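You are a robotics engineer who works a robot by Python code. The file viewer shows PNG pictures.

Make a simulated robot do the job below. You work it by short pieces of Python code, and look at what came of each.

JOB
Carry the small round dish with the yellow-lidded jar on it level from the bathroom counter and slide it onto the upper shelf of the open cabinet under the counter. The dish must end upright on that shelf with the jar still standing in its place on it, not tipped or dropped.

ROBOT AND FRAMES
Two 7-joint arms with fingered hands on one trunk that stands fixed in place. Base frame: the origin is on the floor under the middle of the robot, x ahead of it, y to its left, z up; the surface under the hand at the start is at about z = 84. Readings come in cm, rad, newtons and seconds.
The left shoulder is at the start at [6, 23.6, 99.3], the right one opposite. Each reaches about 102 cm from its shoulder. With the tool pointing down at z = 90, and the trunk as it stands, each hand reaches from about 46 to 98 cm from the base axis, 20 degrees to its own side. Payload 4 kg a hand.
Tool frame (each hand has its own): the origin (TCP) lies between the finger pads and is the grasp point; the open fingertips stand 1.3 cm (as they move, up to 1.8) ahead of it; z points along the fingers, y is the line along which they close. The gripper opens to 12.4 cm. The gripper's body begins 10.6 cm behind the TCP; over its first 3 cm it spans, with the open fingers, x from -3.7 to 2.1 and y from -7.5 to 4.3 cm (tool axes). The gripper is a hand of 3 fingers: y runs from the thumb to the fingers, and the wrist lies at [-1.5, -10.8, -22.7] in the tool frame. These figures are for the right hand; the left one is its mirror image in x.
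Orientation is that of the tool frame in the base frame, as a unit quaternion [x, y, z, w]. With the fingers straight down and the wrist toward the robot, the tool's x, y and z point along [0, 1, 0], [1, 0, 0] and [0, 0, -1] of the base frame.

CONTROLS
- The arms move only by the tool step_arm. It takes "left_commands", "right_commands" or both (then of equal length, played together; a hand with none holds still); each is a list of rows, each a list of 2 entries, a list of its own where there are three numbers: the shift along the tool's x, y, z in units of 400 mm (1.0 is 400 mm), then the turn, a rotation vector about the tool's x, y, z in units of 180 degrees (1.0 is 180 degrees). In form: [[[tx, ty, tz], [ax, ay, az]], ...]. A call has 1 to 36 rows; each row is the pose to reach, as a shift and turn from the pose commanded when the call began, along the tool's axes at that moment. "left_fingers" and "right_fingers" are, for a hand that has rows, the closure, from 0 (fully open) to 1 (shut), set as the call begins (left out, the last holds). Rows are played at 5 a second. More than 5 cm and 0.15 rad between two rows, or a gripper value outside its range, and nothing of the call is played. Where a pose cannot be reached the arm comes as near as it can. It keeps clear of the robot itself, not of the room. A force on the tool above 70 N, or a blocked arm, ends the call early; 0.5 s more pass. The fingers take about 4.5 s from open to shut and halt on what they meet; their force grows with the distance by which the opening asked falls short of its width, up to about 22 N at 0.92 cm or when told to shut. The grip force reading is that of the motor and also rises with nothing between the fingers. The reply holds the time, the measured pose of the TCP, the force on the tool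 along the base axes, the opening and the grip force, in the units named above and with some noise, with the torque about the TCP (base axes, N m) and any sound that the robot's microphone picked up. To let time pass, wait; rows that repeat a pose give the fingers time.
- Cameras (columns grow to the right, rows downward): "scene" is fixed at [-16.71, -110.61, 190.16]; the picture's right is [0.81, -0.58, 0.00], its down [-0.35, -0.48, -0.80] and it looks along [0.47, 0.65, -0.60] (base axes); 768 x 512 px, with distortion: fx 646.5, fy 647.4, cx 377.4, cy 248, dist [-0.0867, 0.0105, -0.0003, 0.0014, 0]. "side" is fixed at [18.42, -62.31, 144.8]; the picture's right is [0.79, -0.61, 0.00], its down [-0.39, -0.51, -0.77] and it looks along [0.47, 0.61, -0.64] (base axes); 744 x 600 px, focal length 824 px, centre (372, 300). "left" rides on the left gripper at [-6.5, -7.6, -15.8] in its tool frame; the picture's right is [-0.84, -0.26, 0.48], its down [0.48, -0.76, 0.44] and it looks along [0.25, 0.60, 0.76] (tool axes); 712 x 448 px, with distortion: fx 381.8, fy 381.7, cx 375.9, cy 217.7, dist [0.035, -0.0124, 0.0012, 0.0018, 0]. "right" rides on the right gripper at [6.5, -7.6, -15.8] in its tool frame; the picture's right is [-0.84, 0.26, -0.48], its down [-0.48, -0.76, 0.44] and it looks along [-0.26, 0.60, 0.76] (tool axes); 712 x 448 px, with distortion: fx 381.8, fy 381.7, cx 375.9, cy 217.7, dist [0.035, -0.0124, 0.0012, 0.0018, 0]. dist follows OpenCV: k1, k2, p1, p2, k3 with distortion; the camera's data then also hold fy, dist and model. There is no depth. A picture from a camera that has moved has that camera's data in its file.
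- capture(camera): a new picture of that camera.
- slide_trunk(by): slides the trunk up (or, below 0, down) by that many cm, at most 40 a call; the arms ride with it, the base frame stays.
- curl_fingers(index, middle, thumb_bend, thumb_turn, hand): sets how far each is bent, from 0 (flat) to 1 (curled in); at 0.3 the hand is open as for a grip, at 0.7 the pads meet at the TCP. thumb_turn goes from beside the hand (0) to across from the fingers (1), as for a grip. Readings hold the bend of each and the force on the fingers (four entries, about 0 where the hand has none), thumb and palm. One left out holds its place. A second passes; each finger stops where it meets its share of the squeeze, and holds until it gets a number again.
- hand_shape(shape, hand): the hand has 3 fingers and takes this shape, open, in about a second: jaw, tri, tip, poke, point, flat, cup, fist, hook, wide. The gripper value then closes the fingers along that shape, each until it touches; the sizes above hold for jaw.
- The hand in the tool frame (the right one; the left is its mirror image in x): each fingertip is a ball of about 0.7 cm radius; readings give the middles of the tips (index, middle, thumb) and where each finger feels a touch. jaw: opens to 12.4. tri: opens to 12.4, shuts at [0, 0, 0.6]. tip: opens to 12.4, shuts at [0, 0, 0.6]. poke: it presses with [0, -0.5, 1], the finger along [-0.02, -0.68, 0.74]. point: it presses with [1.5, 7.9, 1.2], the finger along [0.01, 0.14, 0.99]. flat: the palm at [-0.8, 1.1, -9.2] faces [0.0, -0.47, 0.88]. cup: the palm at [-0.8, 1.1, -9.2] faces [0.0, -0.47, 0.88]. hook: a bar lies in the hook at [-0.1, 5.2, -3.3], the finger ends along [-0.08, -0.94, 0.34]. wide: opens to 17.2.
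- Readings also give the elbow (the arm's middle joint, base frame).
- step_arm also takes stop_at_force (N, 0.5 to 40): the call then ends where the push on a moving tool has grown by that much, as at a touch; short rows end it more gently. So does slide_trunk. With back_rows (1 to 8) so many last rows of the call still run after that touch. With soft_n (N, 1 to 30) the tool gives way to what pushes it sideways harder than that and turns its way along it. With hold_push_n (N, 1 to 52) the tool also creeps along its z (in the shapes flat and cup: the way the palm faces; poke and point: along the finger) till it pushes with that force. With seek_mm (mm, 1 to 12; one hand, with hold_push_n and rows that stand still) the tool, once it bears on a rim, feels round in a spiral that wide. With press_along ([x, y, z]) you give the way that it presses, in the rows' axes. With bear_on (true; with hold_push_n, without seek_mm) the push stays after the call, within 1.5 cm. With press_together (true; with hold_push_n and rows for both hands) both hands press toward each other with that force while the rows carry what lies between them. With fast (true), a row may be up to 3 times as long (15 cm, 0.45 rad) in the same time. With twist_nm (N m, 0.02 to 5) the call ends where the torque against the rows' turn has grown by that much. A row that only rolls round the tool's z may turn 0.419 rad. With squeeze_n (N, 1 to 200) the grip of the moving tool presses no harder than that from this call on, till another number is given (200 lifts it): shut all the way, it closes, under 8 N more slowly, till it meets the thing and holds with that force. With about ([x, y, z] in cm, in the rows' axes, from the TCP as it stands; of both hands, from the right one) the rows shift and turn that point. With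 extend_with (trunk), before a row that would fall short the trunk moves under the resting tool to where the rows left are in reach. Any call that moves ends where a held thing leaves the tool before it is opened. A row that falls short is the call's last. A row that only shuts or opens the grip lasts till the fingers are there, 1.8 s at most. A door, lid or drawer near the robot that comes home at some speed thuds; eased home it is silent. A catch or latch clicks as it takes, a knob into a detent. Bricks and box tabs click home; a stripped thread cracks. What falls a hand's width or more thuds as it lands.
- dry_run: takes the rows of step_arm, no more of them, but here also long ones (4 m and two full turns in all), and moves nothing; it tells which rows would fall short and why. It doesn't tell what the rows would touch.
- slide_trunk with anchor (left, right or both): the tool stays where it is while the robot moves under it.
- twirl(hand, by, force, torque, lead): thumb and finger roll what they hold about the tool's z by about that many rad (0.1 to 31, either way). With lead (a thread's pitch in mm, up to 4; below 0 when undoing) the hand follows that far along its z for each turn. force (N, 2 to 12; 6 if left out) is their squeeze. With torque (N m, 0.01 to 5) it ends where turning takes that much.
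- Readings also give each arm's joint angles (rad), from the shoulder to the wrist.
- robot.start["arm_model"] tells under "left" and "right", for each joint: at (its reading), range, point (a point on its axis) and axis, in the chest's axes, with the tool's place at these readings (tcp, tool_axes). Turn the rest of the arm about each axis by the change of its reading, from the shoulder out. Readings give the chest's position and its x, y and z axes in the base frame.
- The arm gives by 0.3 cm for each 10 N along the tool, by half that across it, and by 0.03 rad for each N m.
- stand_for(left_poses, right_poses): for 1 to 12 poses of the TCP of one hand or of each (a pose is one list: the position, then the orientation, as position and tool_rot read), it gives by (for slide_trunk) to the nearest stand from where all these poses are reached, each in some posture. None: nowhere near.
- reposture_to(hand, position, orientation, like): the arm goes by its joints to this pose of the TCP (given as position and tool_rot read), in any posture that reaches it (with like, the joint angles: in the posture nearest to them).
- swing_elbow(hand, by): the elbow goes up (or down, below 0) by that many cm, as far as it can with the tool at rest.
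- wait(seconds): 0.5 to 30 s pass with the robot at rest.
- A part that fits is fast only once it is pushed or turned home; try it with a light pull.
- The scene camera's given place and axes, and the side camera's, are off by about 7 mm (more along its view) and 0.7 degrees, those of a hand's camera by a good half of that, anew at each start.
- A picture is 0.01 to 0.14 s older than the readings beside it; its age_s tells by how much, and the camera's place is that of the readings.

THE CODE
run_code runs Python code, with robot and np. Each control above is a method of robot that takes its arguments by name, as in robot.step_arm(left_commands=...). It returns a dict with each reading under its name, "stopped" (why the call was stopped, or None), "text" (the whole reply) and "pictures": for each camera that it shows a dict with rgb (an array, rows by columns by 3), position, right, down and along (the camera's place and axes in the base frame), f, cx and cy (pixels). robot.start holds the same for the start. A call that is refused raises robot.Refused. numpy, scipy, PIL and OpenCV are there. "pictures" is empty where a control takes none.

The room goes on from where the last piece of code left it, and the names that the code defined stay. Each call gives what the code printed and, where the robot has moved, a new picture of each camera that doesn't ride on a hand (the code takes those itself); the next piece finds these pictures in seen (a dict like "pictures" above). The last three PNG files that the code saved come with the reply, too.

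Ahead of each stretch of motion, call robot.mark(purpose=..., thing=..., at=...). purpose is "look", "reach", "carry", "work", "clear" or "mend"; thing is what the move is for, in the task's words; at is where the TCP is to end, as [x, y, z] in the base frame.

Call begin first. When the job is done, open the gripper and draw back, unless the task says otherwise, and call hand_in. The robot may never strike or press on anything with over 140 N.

Request:
begin()

```text
The code runs in /workdir/runs/start0.
clock: 0.0
left_position: [60.05, 33.12, 107.66]
left_tool_rot: [0.708, 0.707, -0.001, 0.0]
left_ft_force: [0.2, -0.6, -0.2]
left_ft_torque: [-0.01, 0.0, -0.01]
left_opening: 12.35
left_gripper_force: 0.0
left_shape: jaw
left_bend: [0.3, 0.3, 0.3, 0.98]
left_finger forces: [0.0, 0.1, 0.1, 0.0, 0.0, 0.1]
left_fingertips: [[-0.85, 6.89, 0.51], [0.87, 6.87, 0.5], [0.05, -6.89, 0.22]]
left_joint angles: [0.028, 0.058, 0.038, 1.791, -0.468, 0.674, 0.168]
left_elbow: [12.06, 36.72, 136.34]
right_position: [71.64, -19.09, 109.28]
right_tool_rot: [0.707, 0.707, 0.0, -0.001]
right_ft_force: [-0.5, 0.5, 0.4]
right_ft_torque: [0.02, 0.0, 0.02]
right_opening: 12.37
right_gripper_force: 0.0
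right_shape: jaw
right_bend: [0.3, 0.3, 0.3, 0.98]
right_finger forces: [0.1, 0.0, 0.1, 0.0, 0.0, 0.0]
right_fingertips: [[0.8, 6.91, 0.46], [-0.92, 6.88, 0.49], [-0.08, -6.92, 0.18]]
right_joint angles: [-0.321, 0.412, -0.101, 1.403, -0.543, 0.805, 0.398]
right_elbow: [24.61, -30.09, 134.39]
trunk travel left (down, up): [-35.6, 23.4]
chest position: [0.14, -0.05, 99.3]
chest axes: [[1.0, -0.0002, -0.0018], [0.0002, 1.0, -0.0003], [0.0018, 0.0003, 1.0]]
at 0 s; pictures: scene, side
```

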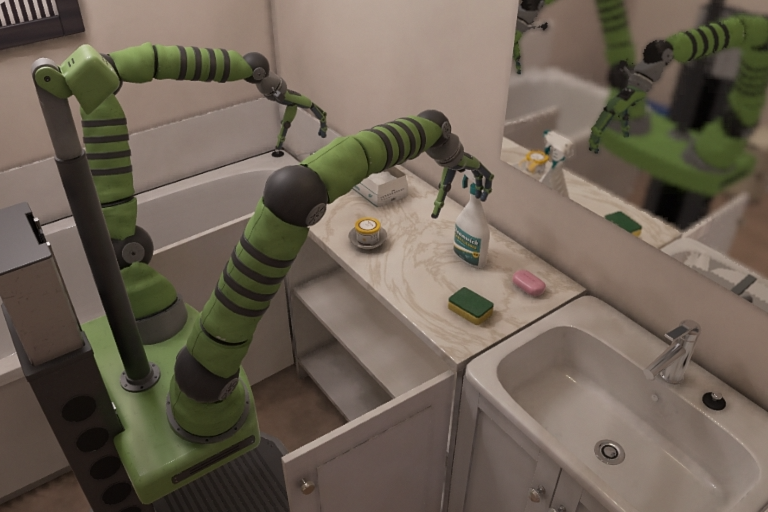

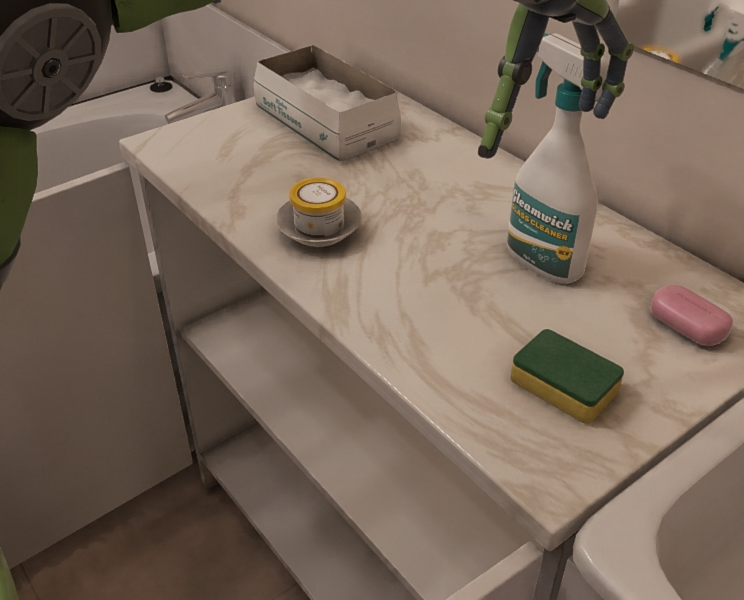

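```python
import cv2, json
from PIL import Image
print(robot.start.keys())
print(robot.start["arm_model"])
P={}
for c in ["scene","side","left","right"]:
    r=robot.capture(camera=c)
    P[c]=r["pictures"][c]
    print(c,{k:v for k,v in P[c].items() if k!='rgb'})
Image.fromarray(P['left']['rgb']).save('left.png')
Image.fromarray(P['right']['rgb']).save('right.png')
im=Image.fromarray(P['side']['rgb']).crop((250,150,390,270)).resize((1120,960),Image.LANCZOS);im.save('crop.png')
```

```text
dict_keys(['stopped', 'text', 'clock', 'left_position', 'left_tool_rot', 'left_ft_force', 'left_ft_torque', 'left_opening', 'left_gripper_force', 'left_shape', 'left_bend', 'left_finger forces', 'left_fingertips', 'left_joint angles', 'left_elbow', 'right_position', 'right_tool_rot', 'right_ft_force', 'right_ft_torque', 'right_opening', 'right_gripper_force', 'right_shape', 'right_bend', 'right_finger forces', 'right_fingertips', 'right_joint angles', 'right_elbow', 'trunk travel left (down, up)', 'chest position', 'chest axes', 'pictures', 'arm_model'])
{'left': {'at': [0.02827, 0.05829, 0.0384, 1.79001, -0.46827, 0.673, 0.16668], 'range': [[-2.25147, 2.25147], [-1.46608, 2.05949], [-2.56563, 2.56563], [0.03491, 2.56563], [-2.86234, 2.86234], [-2.00713, 2.00713], [-3.00197, 3.00197]], 'point': [[5.85, 17.63, -16.12], [5.82, 23.53, 0.05], [6.49, 27.62, 11.23], [11.99, 37.07, 37.12], [24.49, 37.13, 37.68], [48.79, 34.52, 31.31], [53.02, 34.52, 25.73]], 'axis': [[-0.0017, 0.3426, 0.9395], [-0.0276, 0.9391, -0.3425], [-0.0566, -0.3436, -0.9374], [0.0107, 0.9387, -0.3447], [-0.9622, 0.1035, 0.2521], [0.1324, 0.9861, 0.1006], [-0.6039, -0.0002, 0.7971]], 'slides': [False, False, False, False, False, False, False], 'tcp': [59.61, 33.02, 8.67], 'tool_axes': [[0.0002, 1.0, 0.0004], [1.0, -0.0002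, 0.0026], [0.0026, 0.0004, -1.0]]}, 'right': {'at': [-0.32201, 0.41172, -0.10193, 1.40342, -0.54262, 0.80477, 0.39881], 'range': [[-2.25147, 2.25147], [-1.46608, 2.05949], [-2.56563, 2.56563], [0.03491, 2.56563], [-2.86234, 2.86234], [-2.00713, 2.00713], [-3.00197, 3.00197]], 'point': [[5.85, -17.68, -16.13], [5.82, -23.59, 0.03], [10.32, -25.92, 10.83], [24.37, -30.12, 34.81], [36.51, -27.76, 36.71], [60.46, -20.69, 32.89], [64.68, -20.69, 27.31]], 'axis': [[0.0017, 0.3432, -0.9393], [-0.3171, 0.891, 0.325], [0.378, -0.1956, 0.9049], [-0.2269, 0.9281, 0.2953], [0.948, 0.2799, -0.1514], [-0.3095, 0.9216, -0.2342], [0.6039, 0.0003, -0.7971]], 'slides': [False, False, False, False, False, False, False], 'tcp': [71.28, -19.17, 10.25], 'tool_axes': [[0.0, 1.0, 0.0003], [1.0, 0.0, 0.0026], [0.0026, 0.0003, -1.0]]}}
scene {'position': array([ -16.71, -110.61,  190.16]), 'right': array([ 0.8112, -0.5848,  0.    ]), 'down': array([-0.3486, -0.4835, -0.803 ]), 'along': array([ 0.4696,  0.6513, -0.596 ]), 'f': 646.5, 'cx': 377.4, 'cy': 248.0, 'fy': 647.4, 'dist': array([-0.0867,  0.0105, -0.0003,  0.0014,  0.    ]), 'model': 'radial', 'age_s': 0.096}
side {'position': array([ 18.42, -62.31, 144.8 ]), 'right': array([ 0.7923, -0.6101,  0.    ]), 'down': array([-0.3918, -0.5088, -0.7665]), 'along': array([ 0.4677,  0.6073, -0.6422]), 'f': 824.2, 'cx': 372.0, 'cy': 300.0, 'age_s': 0.075}
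left {'position': array([ 52.28,  26.56, 123.47]), 'right': array([-0.2597, -0.8369, -0.4818]), 'down': array([-0.7594,  0.4852, -0.4336]), 'along': array([ 0.5967,  0.2533, -0.7615]), 'f': 381.8, 'cx': 375.9, 'cy': 217.7, 'fy': 381.7, 'dist': array([ 0.035 , -0.0124,  0.0012,  0.0018,  0.    ]), 'model': 'radial', 'age_s': 0.044}
right {'position': array([ 64.11, -12.54, 125.1 ]), 'right': array([ 0.2576, -0.8366,  0.4835]), 'down': array([-0.7607, -0.4841, -0.4323]), 'along': array([ 0.5957, -0.2564, -0.7611]), 'f': 381.8, 'cx': 375.9, 'cy': 217.7, 'fy': 381.7, 'dist': array([ 0.035 , -0.0124,  0.0012,  0.0018,  0.    ]), 'model': 'radial', 'age_s': 0.025}
at 0 s; pictures: left.png, right.png, crop.png
```

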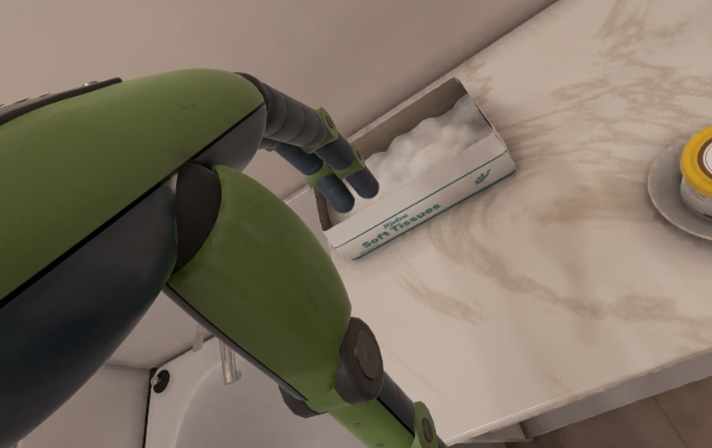

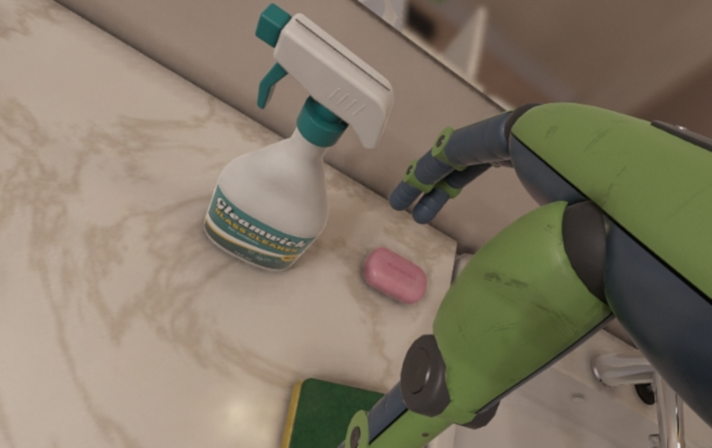

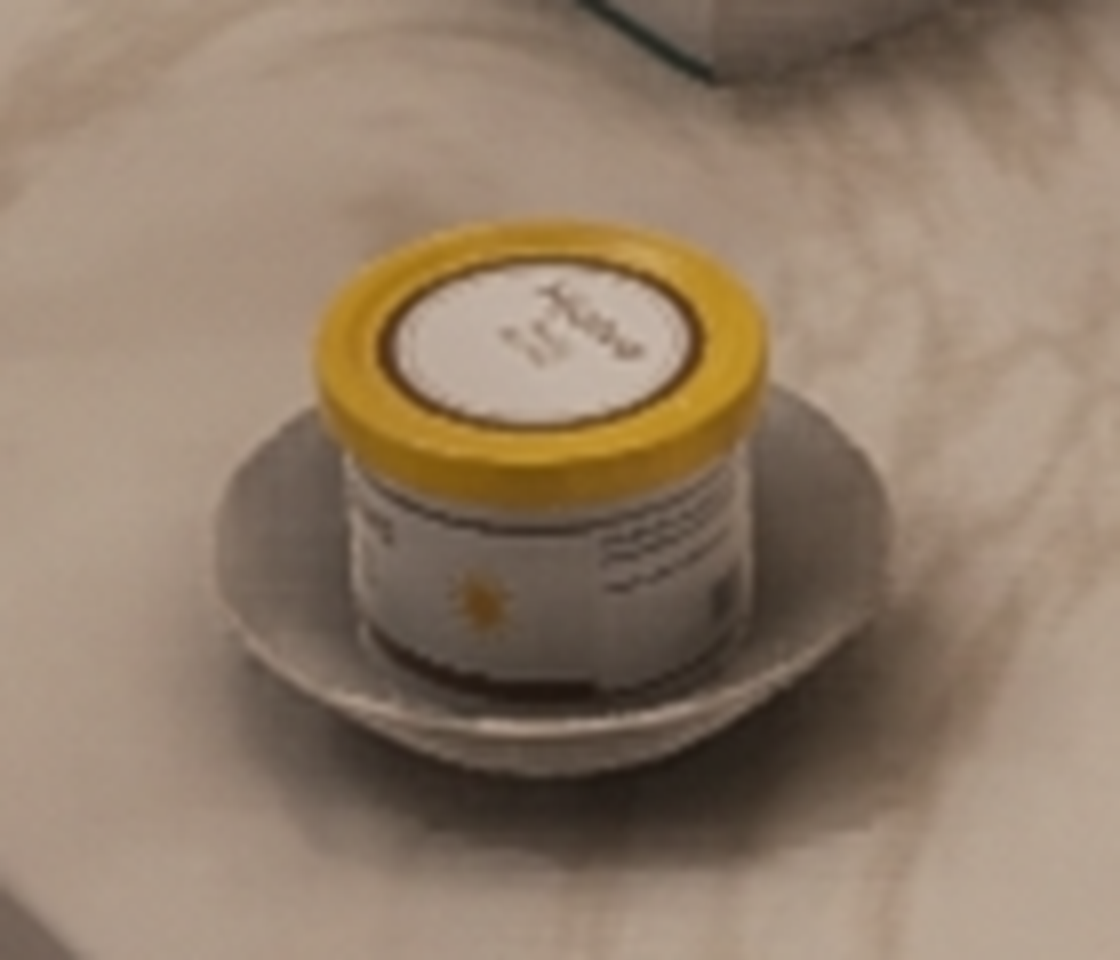

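```python
from scipy.spatial.transform import Rotation as Rot
def K(c): return np.array([[c['f'],0,c['cx']],[0,c.get('fy',c['f']),c['cy']],[0,0,1.]])
def D(c): return np.array(c.get('dist',np.zeros(5)),float)
def Rm(c): return np.array([c['right'],c['down'],c['along']],float)
def ray(c,uv):
    p=cv2.undistortPoints(np.array([[uv]],float),K(c),D(c))[0,0]
    d=Rm(c).T@np.array([p[0],p[1],1]);return np.array(c['position'],float),d/np.linalg.norm(d)
def proj(c,X):
    X=np.atleast_2d(np.array(X,float));Y=(X-c['position'])@Rm(c).T
    return cv2.projectPoints(Y,np.zeros(3),np.zeros(3),K(c),D(c))[0][:,0]
def onz(c,uv,z):
    o,d=ray(c,uv);return o+d*(z-o[2])/d[2]
def onx(c,uv,x):
    o,d=ray(c,uv);return o+d*(x-o[0])/d[0]
def ony(c,uv,x):
    o,d=ray(c,uv);return o+d*(x-o[1])/d[1]
def tri(*obs):
    A=np.zeros((3,3));b=np.zeros(3);rs=[]
    for c,uv in obs:
        o,d=ray(c,uv);M=np.eye(3)-np.outer(d,d);A+=M;b+=M@o;rs.append((o,M))
    X=np.linalg.solve(A,b);return X.round(2),[round(float(np.linalg.norm(M@(X-o))),2) for o,M in rs]
def crop(c,box,s,name,gain=1.0,pts=None,grid=True):
    a=np.clip(c['rgb'].astype(float)*gain,0,255).astype(np.uint8)
    x0,y0,x1,y1=box
    a=cv2.resize(a[y0:y1,x0:x1],None,fx=s,fy=s,interpolation=cv2.INTER_CUBIC)
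    a=np.ascontiguousarray(a)
    if grid:
        st=10 if s>=6 else (20 if s>=3 else 50)
        for x in range((x0//st+1)*st,x1,st):
            X=int((x-x0+.5)*s);cv2.line(a,(X,0),(X,8),(0,255,255),1);cv2.putText(a,str(x),(X-12,20),0,0.35,(0,255,255),1)
        for y in range((y0//st+1)*st,y1,st):
            Y=int((y-y0+.5)*s);cv2.line(a,(0,Y),(8,Y),(0,255,255),1);cv2.putText(a,str(y),(10,Y+4),0,0.35,(0,255,255),1)
    if pts is not None:
        for u,v in pts:
            if abs(u)<5000 and abs(v)<5000: cv2.circle(a,(int((u-x0+.5)*s),int((v-y0+.5)*s)),1,(255,0,0),-1)
    Image.fromarray(a).save(name)
def avg(cam,n=8):
    ims=[robot.capture(camera=cam)['pictures'][cam] for i in range(n)]
    c=dict(ims[0]);c['rgb']=np.mean([i['rgb'] for i in ims],0).round().astype(np.uint8)
    c['position']=np.mean([i['position'] for i in ims],0)
    for k in ['right','down','along']: c[k]=np.mean([i[k] for i in ims],0)
    return c
for c in P: P[c]=avg(c)
crop(P['scene'],(260,140,480,340),5,'a.png',1.3)
crop(P['scene'],(260,300,500,512),5,'b.png',1.6)
crop(P['side'],(100,110,400,510),3,'c.png',1.5)
```

```text
at 0 s; pictures: a.png, b.png, c.png
```

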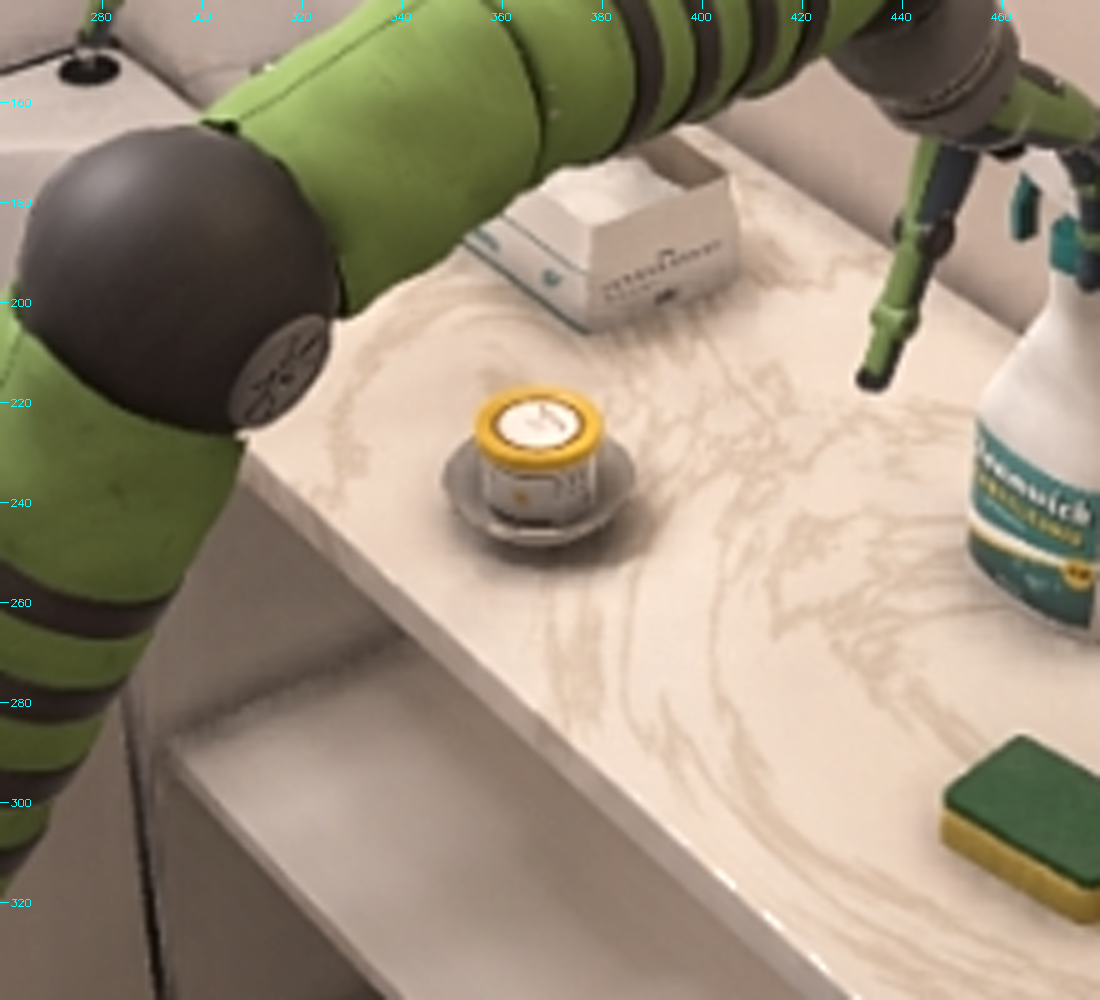

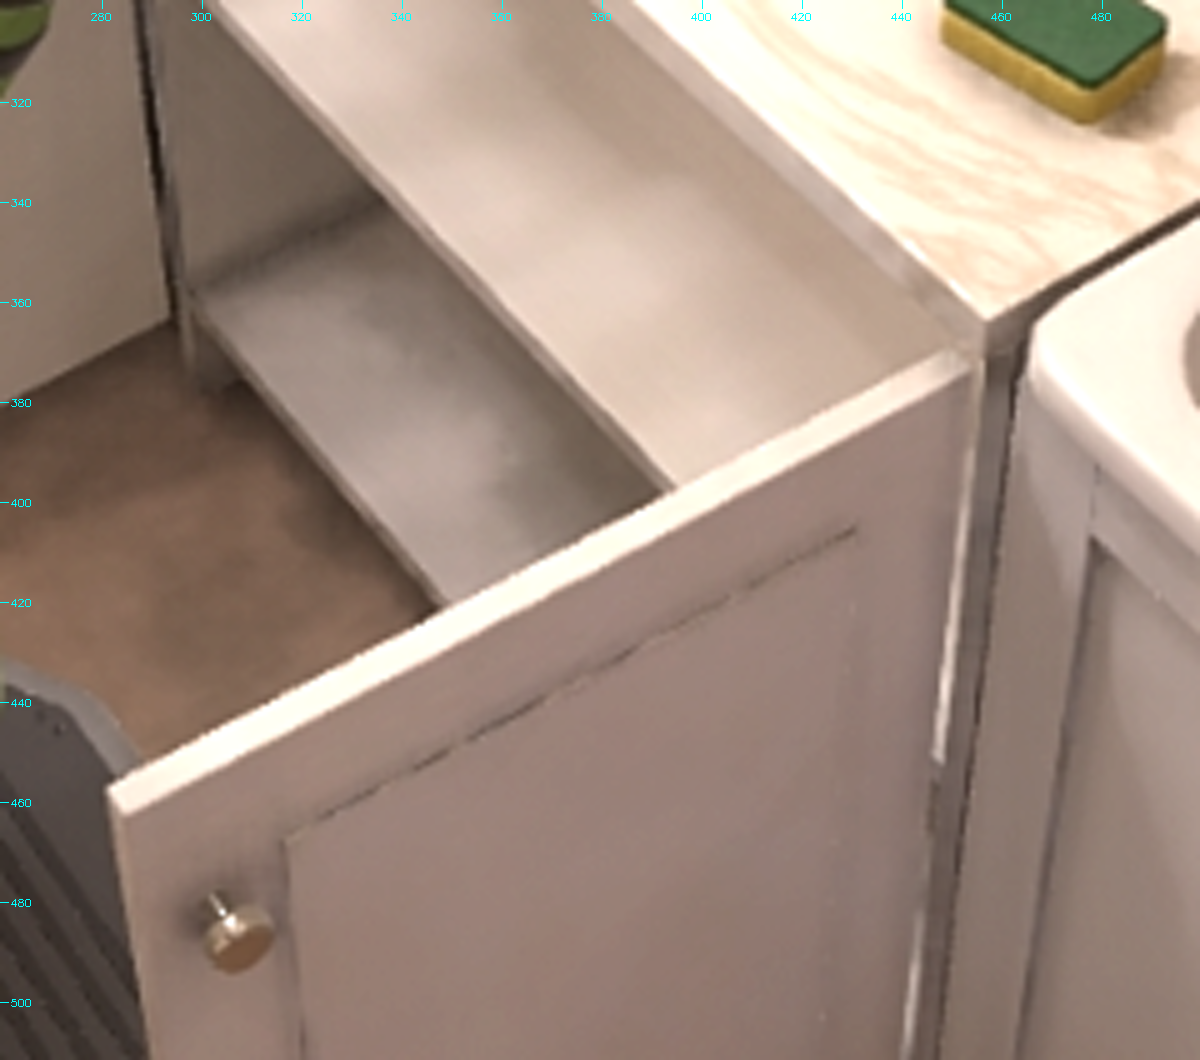

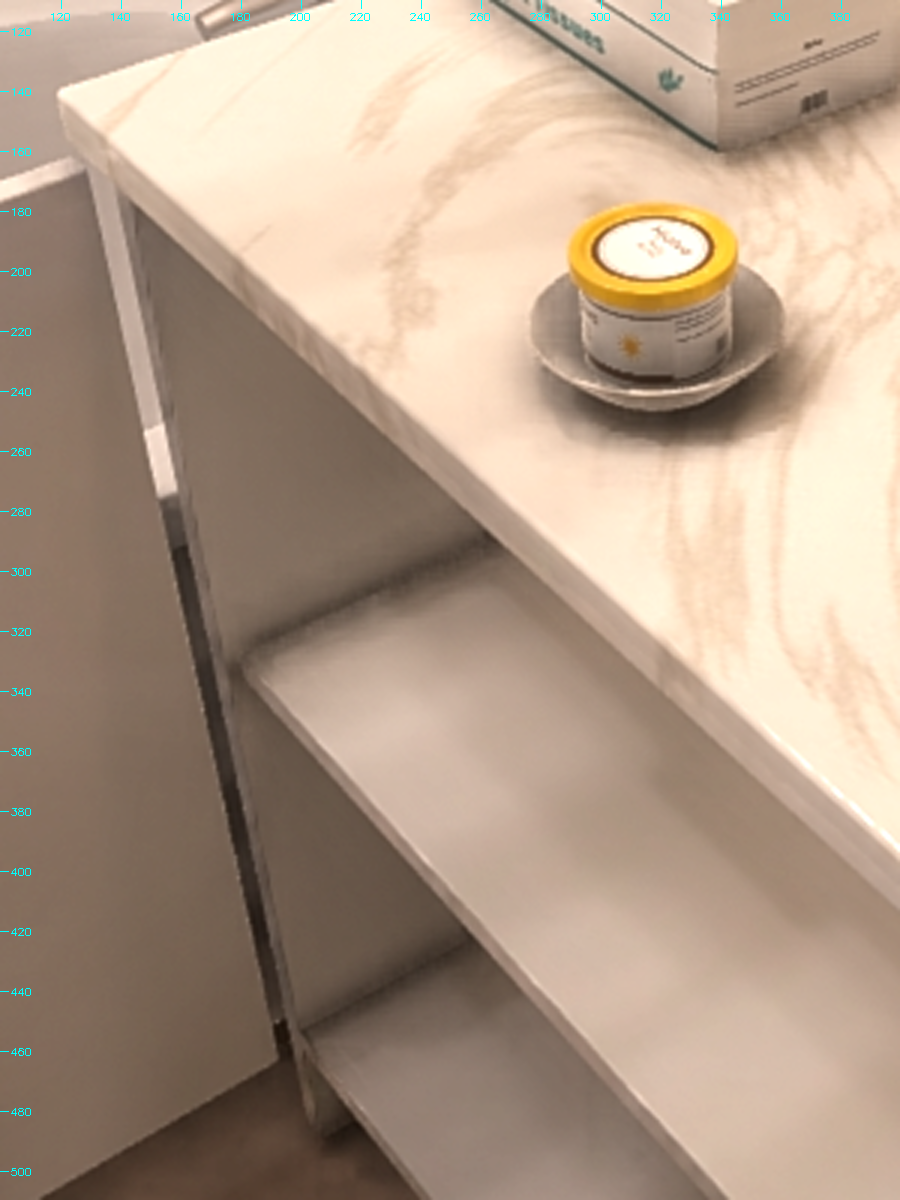

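```python
sc,sd,lf,rt=P['scene'],P['side'],P['left'],P['right']
print('tissue corner',tri((sc,(377,206)),(sd,(339.5,159.5)),(lf,(515,172))))
print('tissue corner top',tri((sc,(378,185)),(sd,(339.5,112.5)),(lf,(506,141))))
print('lid',tri((sc,(367.3,224.6)),(sd,(317.3,192.5))))
print('counter corner R',tri((sc,(457,363)),(sd,(552,534))), onz(sc,(457,363),84),onz(sd,(552,534),84))
print('counter corner L',onz(sd,(120,141),84))
for uv in [(200,214),(300,305),(400,393)]: print(onz(sd,uv,84))
print('left cam edge',onz(lf,(450,438),84),onz(lf,(711,337),84))
print('shelf corner',tri((sc,(294,289)),(sd,(181,332))))
print('bottom corner',tri((sc,(298,359)),(sd,(202,456))))
print('floor corner',tri((sc,(298,378)),(sd,(206,488))),onz(sc,(298,378),0),onz(sd,(206,488),0))
def ortho(c,z,xr=(40,100),yr=(-50,50),s=10):
    xs=np.arange(xr[1],xr[0],-1/s);ys=np.arange(yr[1],yr[0],-1/s)
    X,Y=np.meshgrid(xs,ys,indexing='ij')
    W=np.c_[X.ravel(),Y.ravel(),np.full(X.size,z)]
    uv=proj(c,W);
    Yc=(W-c['position'])@Rm(c).T
    bad=(Yc[:,2]<=0)|(np.hypot(Yc[:,0],Yc[:,1])>1.3*Yc[:,2]);uv[bad]=-10
    uv=uv.reshape(X.shape+(2,)).astype(np.float32)
    return cv2.remap(c['rgb'],uv[...,0],uv[...,1],cv2.INTER_CUBIC)
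o=[ortho(c,84) for c in (sc,sd,lf,rt)]
Image.fromarray(np.vstack([np.hstack(o[:2]),np.hstack(o[2:])])).save('a.png')
```

```text
tissue corner (array([78.1 , 21.88, 84.78]), [0.47, 0.57, 0.12])
tissue corner top (array([77.91, 21.65, 91.97]), [0.85, 0.36, 0.62])
lid (array([59.13, -0.55, 98.01]), [0.38, 0.38])
counter corner R (array([ 57.95, -37.88,  81.04]), [0.23, 0.23]) [ 56.19513292 -39.83105892  84.        ] [ 55.86209274 -39.00285276  84.        ]
counter corner L [55.44592355 47.40027267 84.        ]
[55.53875197 22.87501729 84.        ]
[55.65193995 -0.50800734 84.        ]
[ 56.00081348 -18.15804267  84.        ]
left cam edge [56.39786547 39.82224074 84.        ] [56.61937725 17.03535672 84.        ]
shelf corner (array([52.58, 30.26, 59.36]), [0.08, 0.08])
bottom corner (array([55.07, 38.44, 19.71]), [0.36, 0.36])
floor corner (array([55.34, 40.72,  7.29]), [0.3, 0.3]) [58.28887997 46.39529934  0.        ] [57.18900068 46.52791252  0.        ]
at 0 s; pictures: a.png
```

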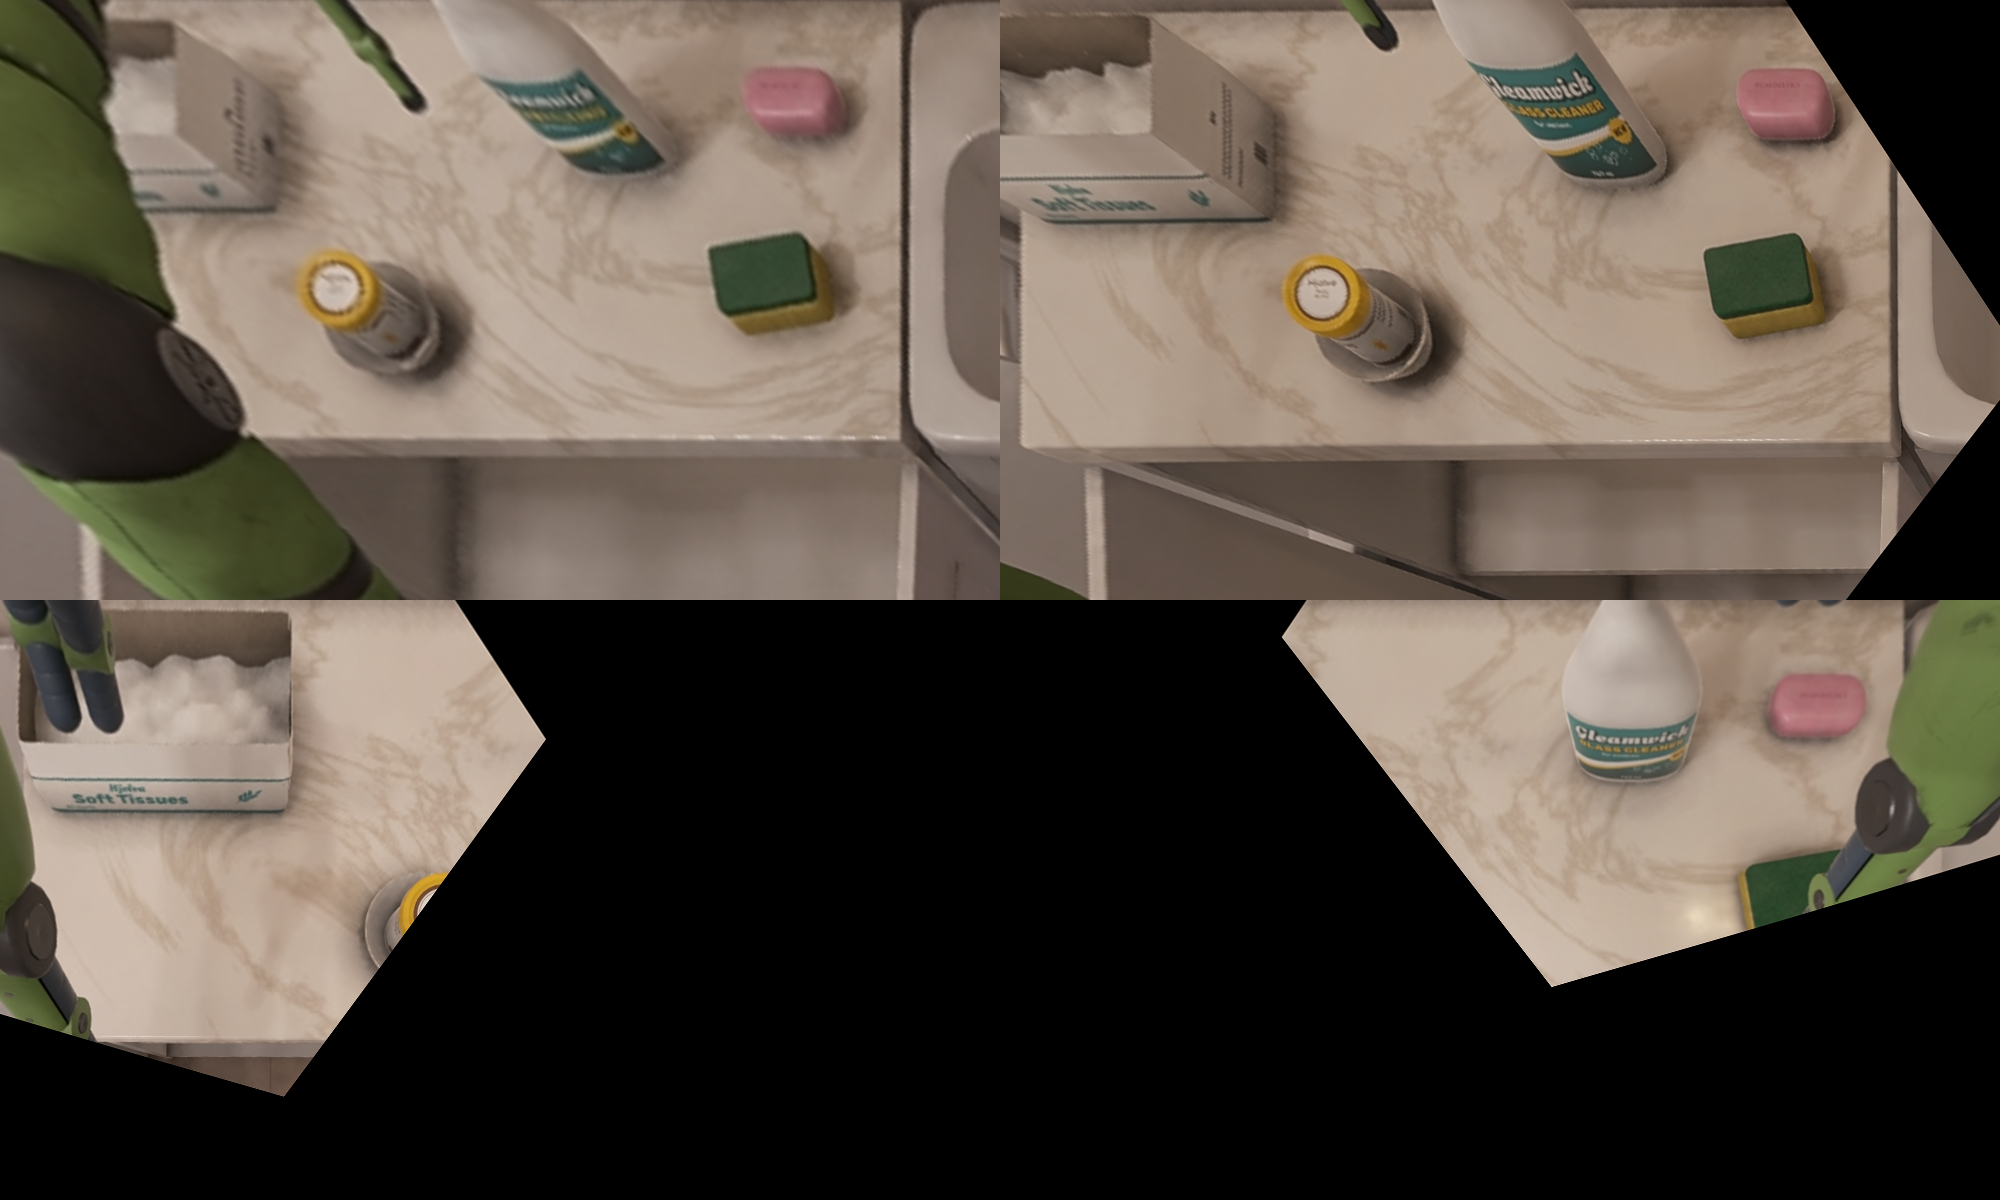

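```python
names=['scene','side','left','right']
def hp(im):
    g=im.astype(np.float32);g=np.log(g[...,2]+5)
    return cv2.GaussianBlur(g,(0,0),1.5)-cv2.GaussianBlur(g,(0,0),9)
H=[hp(i) for i in o]
masks=[]
for i in o:
    f=i.astype(float)
    m=(f[...,0]>135)&(f[...,0]-f[...,2]>18)&(f[...,0]-f[...,2]<65)&(f[...,0]-f[...,1]<32)&(f[...,0]>f[...,1])
    m[430:]=0;m[:12]=0;m[:,885:]=0;m[:,:30]=0
    masks.append(m)
masks[0][:220,:290]=0;masks[1][:230,:285]=0;masks[2][:220,:300]=0;masks[3][:190,555:705]=0
masks[0][:180,440:690]=0;masks[1][:190,430:680]=0
obs=[]
R_=28;S_=28
def match(i,j,r,c):
    if r-R_-S_<0 or c-R_-S_<0 or r+R_+S_>=600 or c+R_+S_>=1000: return None
    T=H[i][r-R_:r+R_+1,c-R_:c+R_+1];I=H[j][r-R_-S_:r+R_+S_+1,c-R_-S_:c+R_+S_+1]
    m=cv2.matchTemplate(I,T,cv2.TM_CCOEFF_NORMED);_,v,_,(x,y)=cv2.minMaxLoc(m)
    if v<0.75 or x in(0,2*S_) or y in (0,2*S_): return None
    dx=.5*(m[y,x-1]-m[y,x+1])/(m[y,x-1]-2*m[y,x]+m[y,x+1]);dy=.5*(m[y-1,x]-m[y+1,x])/(m[y-1,x]-2*m[y,x]+m[y+1,x])
    rr,cc=r+y-S_,c+x-S_
    if masks[j][rr-R_:rr+R_+1,cc-R_:cc+R_+1].mean()<0.98: return None
    return rr+dy,cc+dx
def o2w(r,c): return np.array([100-r/10,50-c/10,84])
tracks=[]
for r in range(60,420,20):
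  for c in range(60,880,20):
    for ref in (1,2):
        if masks[ref][r-R_:r+R_+1,c-R_:c+R_+1].mean()<0.98: continue
        t={ref:(r,c)}
        for j in ([0,2,3] if ref==1 else [3]):
            m=match(ref,j,r,c)
            if m: t[j]=m
        if len(t)>1: tracks.append({k:proj(P[names[k]],o2w(*v))[0] for k,v in t.items()})
from collections import Counter
print(Counter(tuple(sorted(t)) for t in tracks))
st=robot.start
def tips(rd,h):
    R=Rot.from_quat(rd[h+'_tool_rot']);return np.array(rd[h+'_position'])+R.apply(rd[h+'_fingertips'])
for n in names:
    print(n,proj(P[n],tips(st,'left')).round(1).tolist(),proj(P[n],tips(st,'right')).round(1).tolist())
crop(sd,(460,60,640,180),6,'a.png',1.5,pts=proj(sd,tips(st,'right')))
crop(sc,(260,110,510,230),6,'b.png',1.5,pts=np.r_[proj(sc,tips(st,'right')),proj(sc,tips(st,'left'))])
crop(lf,(300,150,400,230),6,'c1.png',1.5,pts=proj(lf,tips(st,'left')))
crop(rt,(370,160,470,240),6,'c2.png',1.5,pts=proj(rt,tips(st,'right')))
Image.fromarray(np.hstack([np.array(Image.open('c1.png')),np.array(Image.open('c2.png'))])).save('c.png')
import os;os.remove('c1.png');os.remove('c2.png')
```

```text
Counter({(0, 1): 103, (1, 2): 61, (0, 1, 3): 46, (0, 1, 2): 25, (2, 3): 17, (1, 2, 3): 2})
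scene [[321.8, 135.9], [318.6, 133.7], [277.1, 147.3]] [[475.4, 195.2], [480.3, 198.5], [433.0, 214.7]]
side [[219.8, -2.3], [213.0, -6.2], [114.1, 18.3]] [[591.7, 105.8], [605.7, 112.9], [492.7, 151.7]]
left [[363.9, 196.0], [340.3, 210.4], [428.7, 473.3]] [[240.0, 357.1], [-128.9, 696.4], [-73436.4, 44948.2]]
right [[1314950.5, 465250.0], [2927005.9, 1055034.6], [-548938.9, -68081.2]] [[387.0, 198.0], [410.4, 212.9], [321.0, 480.8]]
at 0 s; pictures: a.png, b.png, c.png
```

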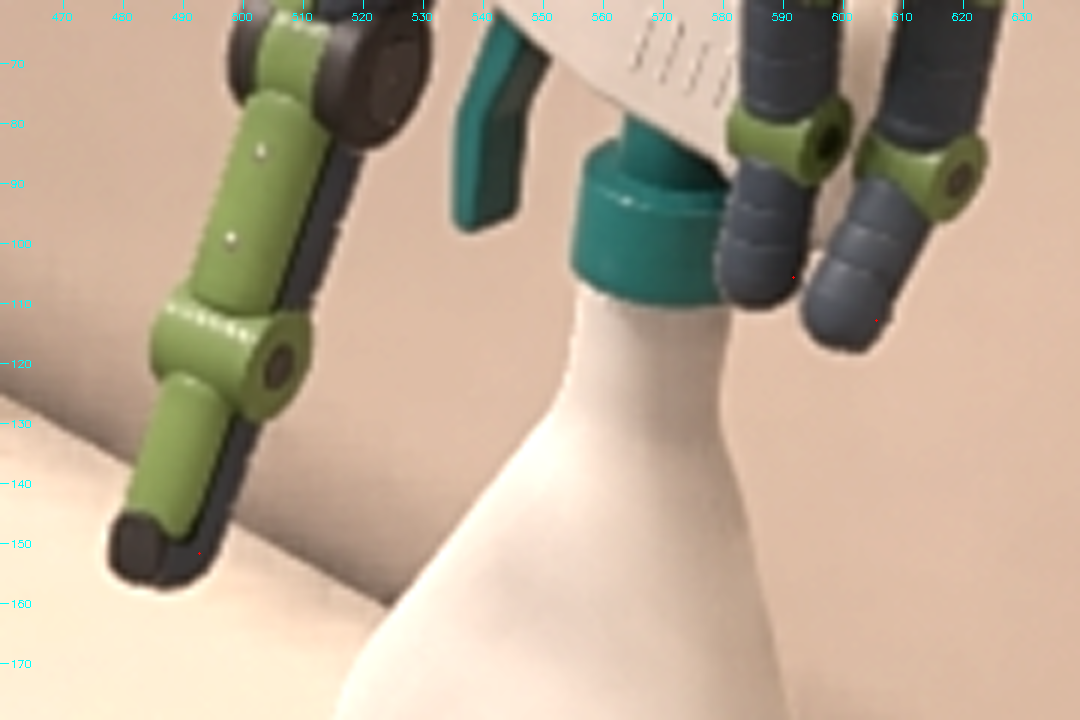

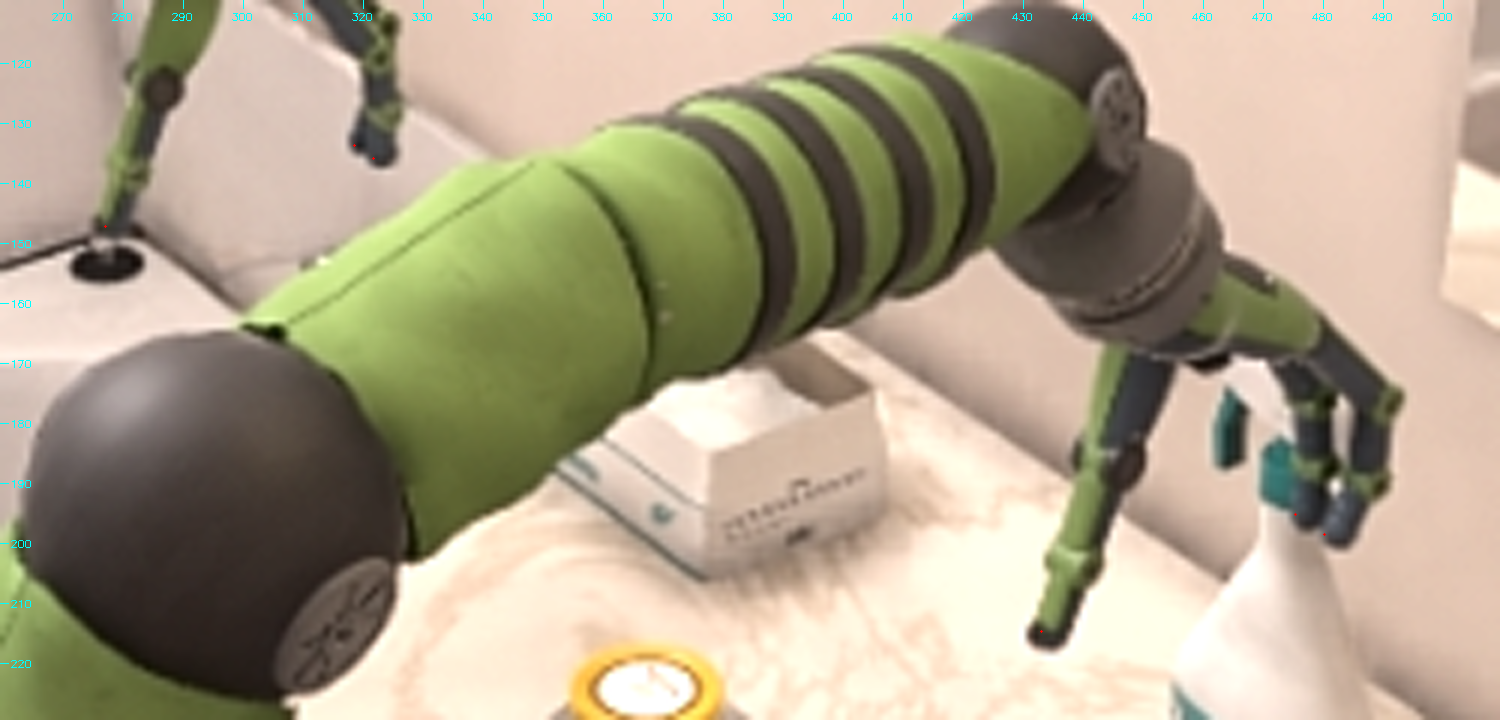

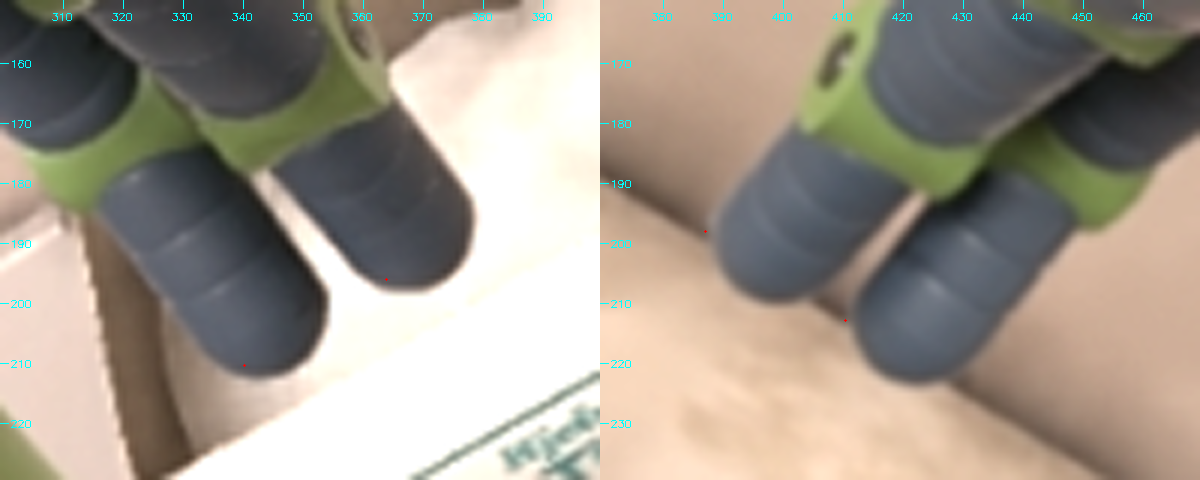

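```python
from scipy.optimize import least_squares
def adj(c,p):
    d=dict(c);R=Rot.from_rotvec(p[3:6]).as_matrix()
    d['position']=np.array(c['position'])+Rm(c).T@p[:3]
    M=R@Rm(c);d['right'],d['down'],d['along']=M;return d
tl,tr=tips(st,'left'),tips(st,'right')
fo=[(1,tr[0],(586,104)),(1,tr[1],(600.3,111)),(1,tr[2],(488.5,150)),(0,tr[0],(477.6,194)),(0,tr[1],(482.8,197.3)),(0,tr[2],(434.5,214)),(0,tl[0],(322.8,134.3)),(0,tl[1],(320.3,132.3)),
(2,tl[0],(367,186.5)),(2,tl[1],(342.5,200.5)),(3,tr[0],(399.5,198.5)),(3,tr[1],(423,211.5))]
def onzs(c,uv,z):
    p=cv2.undistortPoints(np.array(uv,float).reshape(-1,1,2),K(c),D(c))[:,0]
    d=np.c_[p,np.ones(len(p))]@Rm(c);return c['position']+d*((z-c['position'][2])/d[:,2])[:,None]
pairs={}
for t in tracks:
    ks=list(t)
    for k in ks[1:]: pairs.setdefault((ks[0],k),[]).append(np.r_[t[ks[0]],t[k]])
pairs={k:np.array(v) for k,v in pairs.items()}
def res(x):
    cs=[adj(P[n],x[6*i:6*i+6]) for i,n in enumerate(names)];z=x[24];r=[]
    for (i,j),v in pairs.items():
        r+=list(((onzs(cs[i],v[:,:2],z)-onzs(cs[j],v[:,2:],z))[:,:2]/0.12).ravel())
    for i,X,uv in fo: r+=list((proj(cs[i],X)[0]-uv)/[.7,1.2,2,2][i])
    for i in range(4):
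        s=1 if i<2 else .6
        r+=list(x[6*i:6*i+3]/(np.array([.45,.45,.8])*s))+list(x[6*i+3:6*i+6]/(0.008*s))
    r.append((z-84)/0.6)
    return np.array(r)
x0=np.r_[np.zeros(24),84]
s=least_squares(res,x0,loss='soft_l1')
print(s.x[:24].reshape(4,6).round(4),s.x[24],np.median(abs(s.fun)), np.sqrt(np.diag(np.linalg.inv(s.jac.T@s.jac)))[24])
CAL={n:s.x[6*i:6*i+6] for i,n in enumerate(names)};ZC=s.x[24]
C={n:adj(P[n],CAL[n]) for n in names}
sc,sd,lf,rt=[C[n] for n in names]
print('tissue corner',tri((sc,(377,206)),(sd,(339.5,159.5)),(lf,(515,172))))
print('lid',tri((sc,(367.3,224.6)),(sd,(317.3,192.5))))
print('counter corner R',tri((sc,(457,363)),(sd,(552,534))), onz(sc,(457,363),ZC),onz(sd,(552,534),ZC))
print('counter corner L',onz(sd,(120,141),ZC))
print('left cam edge',onz(lf,(450,438),ZC),onz(lf,(711,337),ZC))
print('shelf corner',tri((sc,(294,289)),(sd,(181,332))))
print('bottom corner',tri((sc,(298,359)),(sd,(202,456))))
print('floor corner',tri((sc,(298,378)),(sd,(206,488))),onz(sc,(298,378),0),onz(sd,(206,488),0))
crop(sd,(265,165,375,260),10,'a.png',1.4)
crop(sc,(340,208,395,258),18,'b.png',1.4)
crop(lf,(620,110,712,255),7,'c.png',1.4)
```

```text
[[ 2.586e-01 -1.176e-01  9.916e-01  6.000e-04  4.200e-03 -5.000e-04]
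 [-5.690e-02  5.839e-01 -8.250e-02 -4.400e-03 -5.400e-03 -3.200e-03]
 [-1.322e-01  4.004e-01  4.994e-01  4.300e-03  2.000e-04  3.300e-03]
 [-6.492e-01  2.170e-02 -2.446e-01  1.200e-03  4.400e-03 -1.000e-04]] 83.97522809774945 0.20045435580981302 0.11942162755045663
tissue corner (array([78.36, 22.36, 84.28]), [0.15, 0.14, 0.18])
lid (array([65.75,  9.25, 90.11]), [0.0, 0.0])
counter corner R (array([ 55.67, -39.57,  84.33]), [0.08, 0.08]) [ 56.0131754  -39.32391531  83.9752281 ] [ 55.80075834 -39.43790943  83.9752281 ]
counter corner L [56.07309974 47.17342103 83.9752281 ]
left cam edge [56.21166454 40.08231782 83.9752281 ] [56.53658963 17.57310208 83.9752281 ]
shelf corner (array([57.06, 40.44, 50.01]), [0.11, 0.11])
bottom corner (array([58.26, 45.74, 11.26]), [0.14, 0.14])
floor corner (array([58.16, 47.22, -0.65]), [0.27, 0.27]) [57.816838   46.97268828  0.        ] [58.07391864 46.43311775  0.        ]
at 0 s; pictures: a.png, b.png, c.png
```

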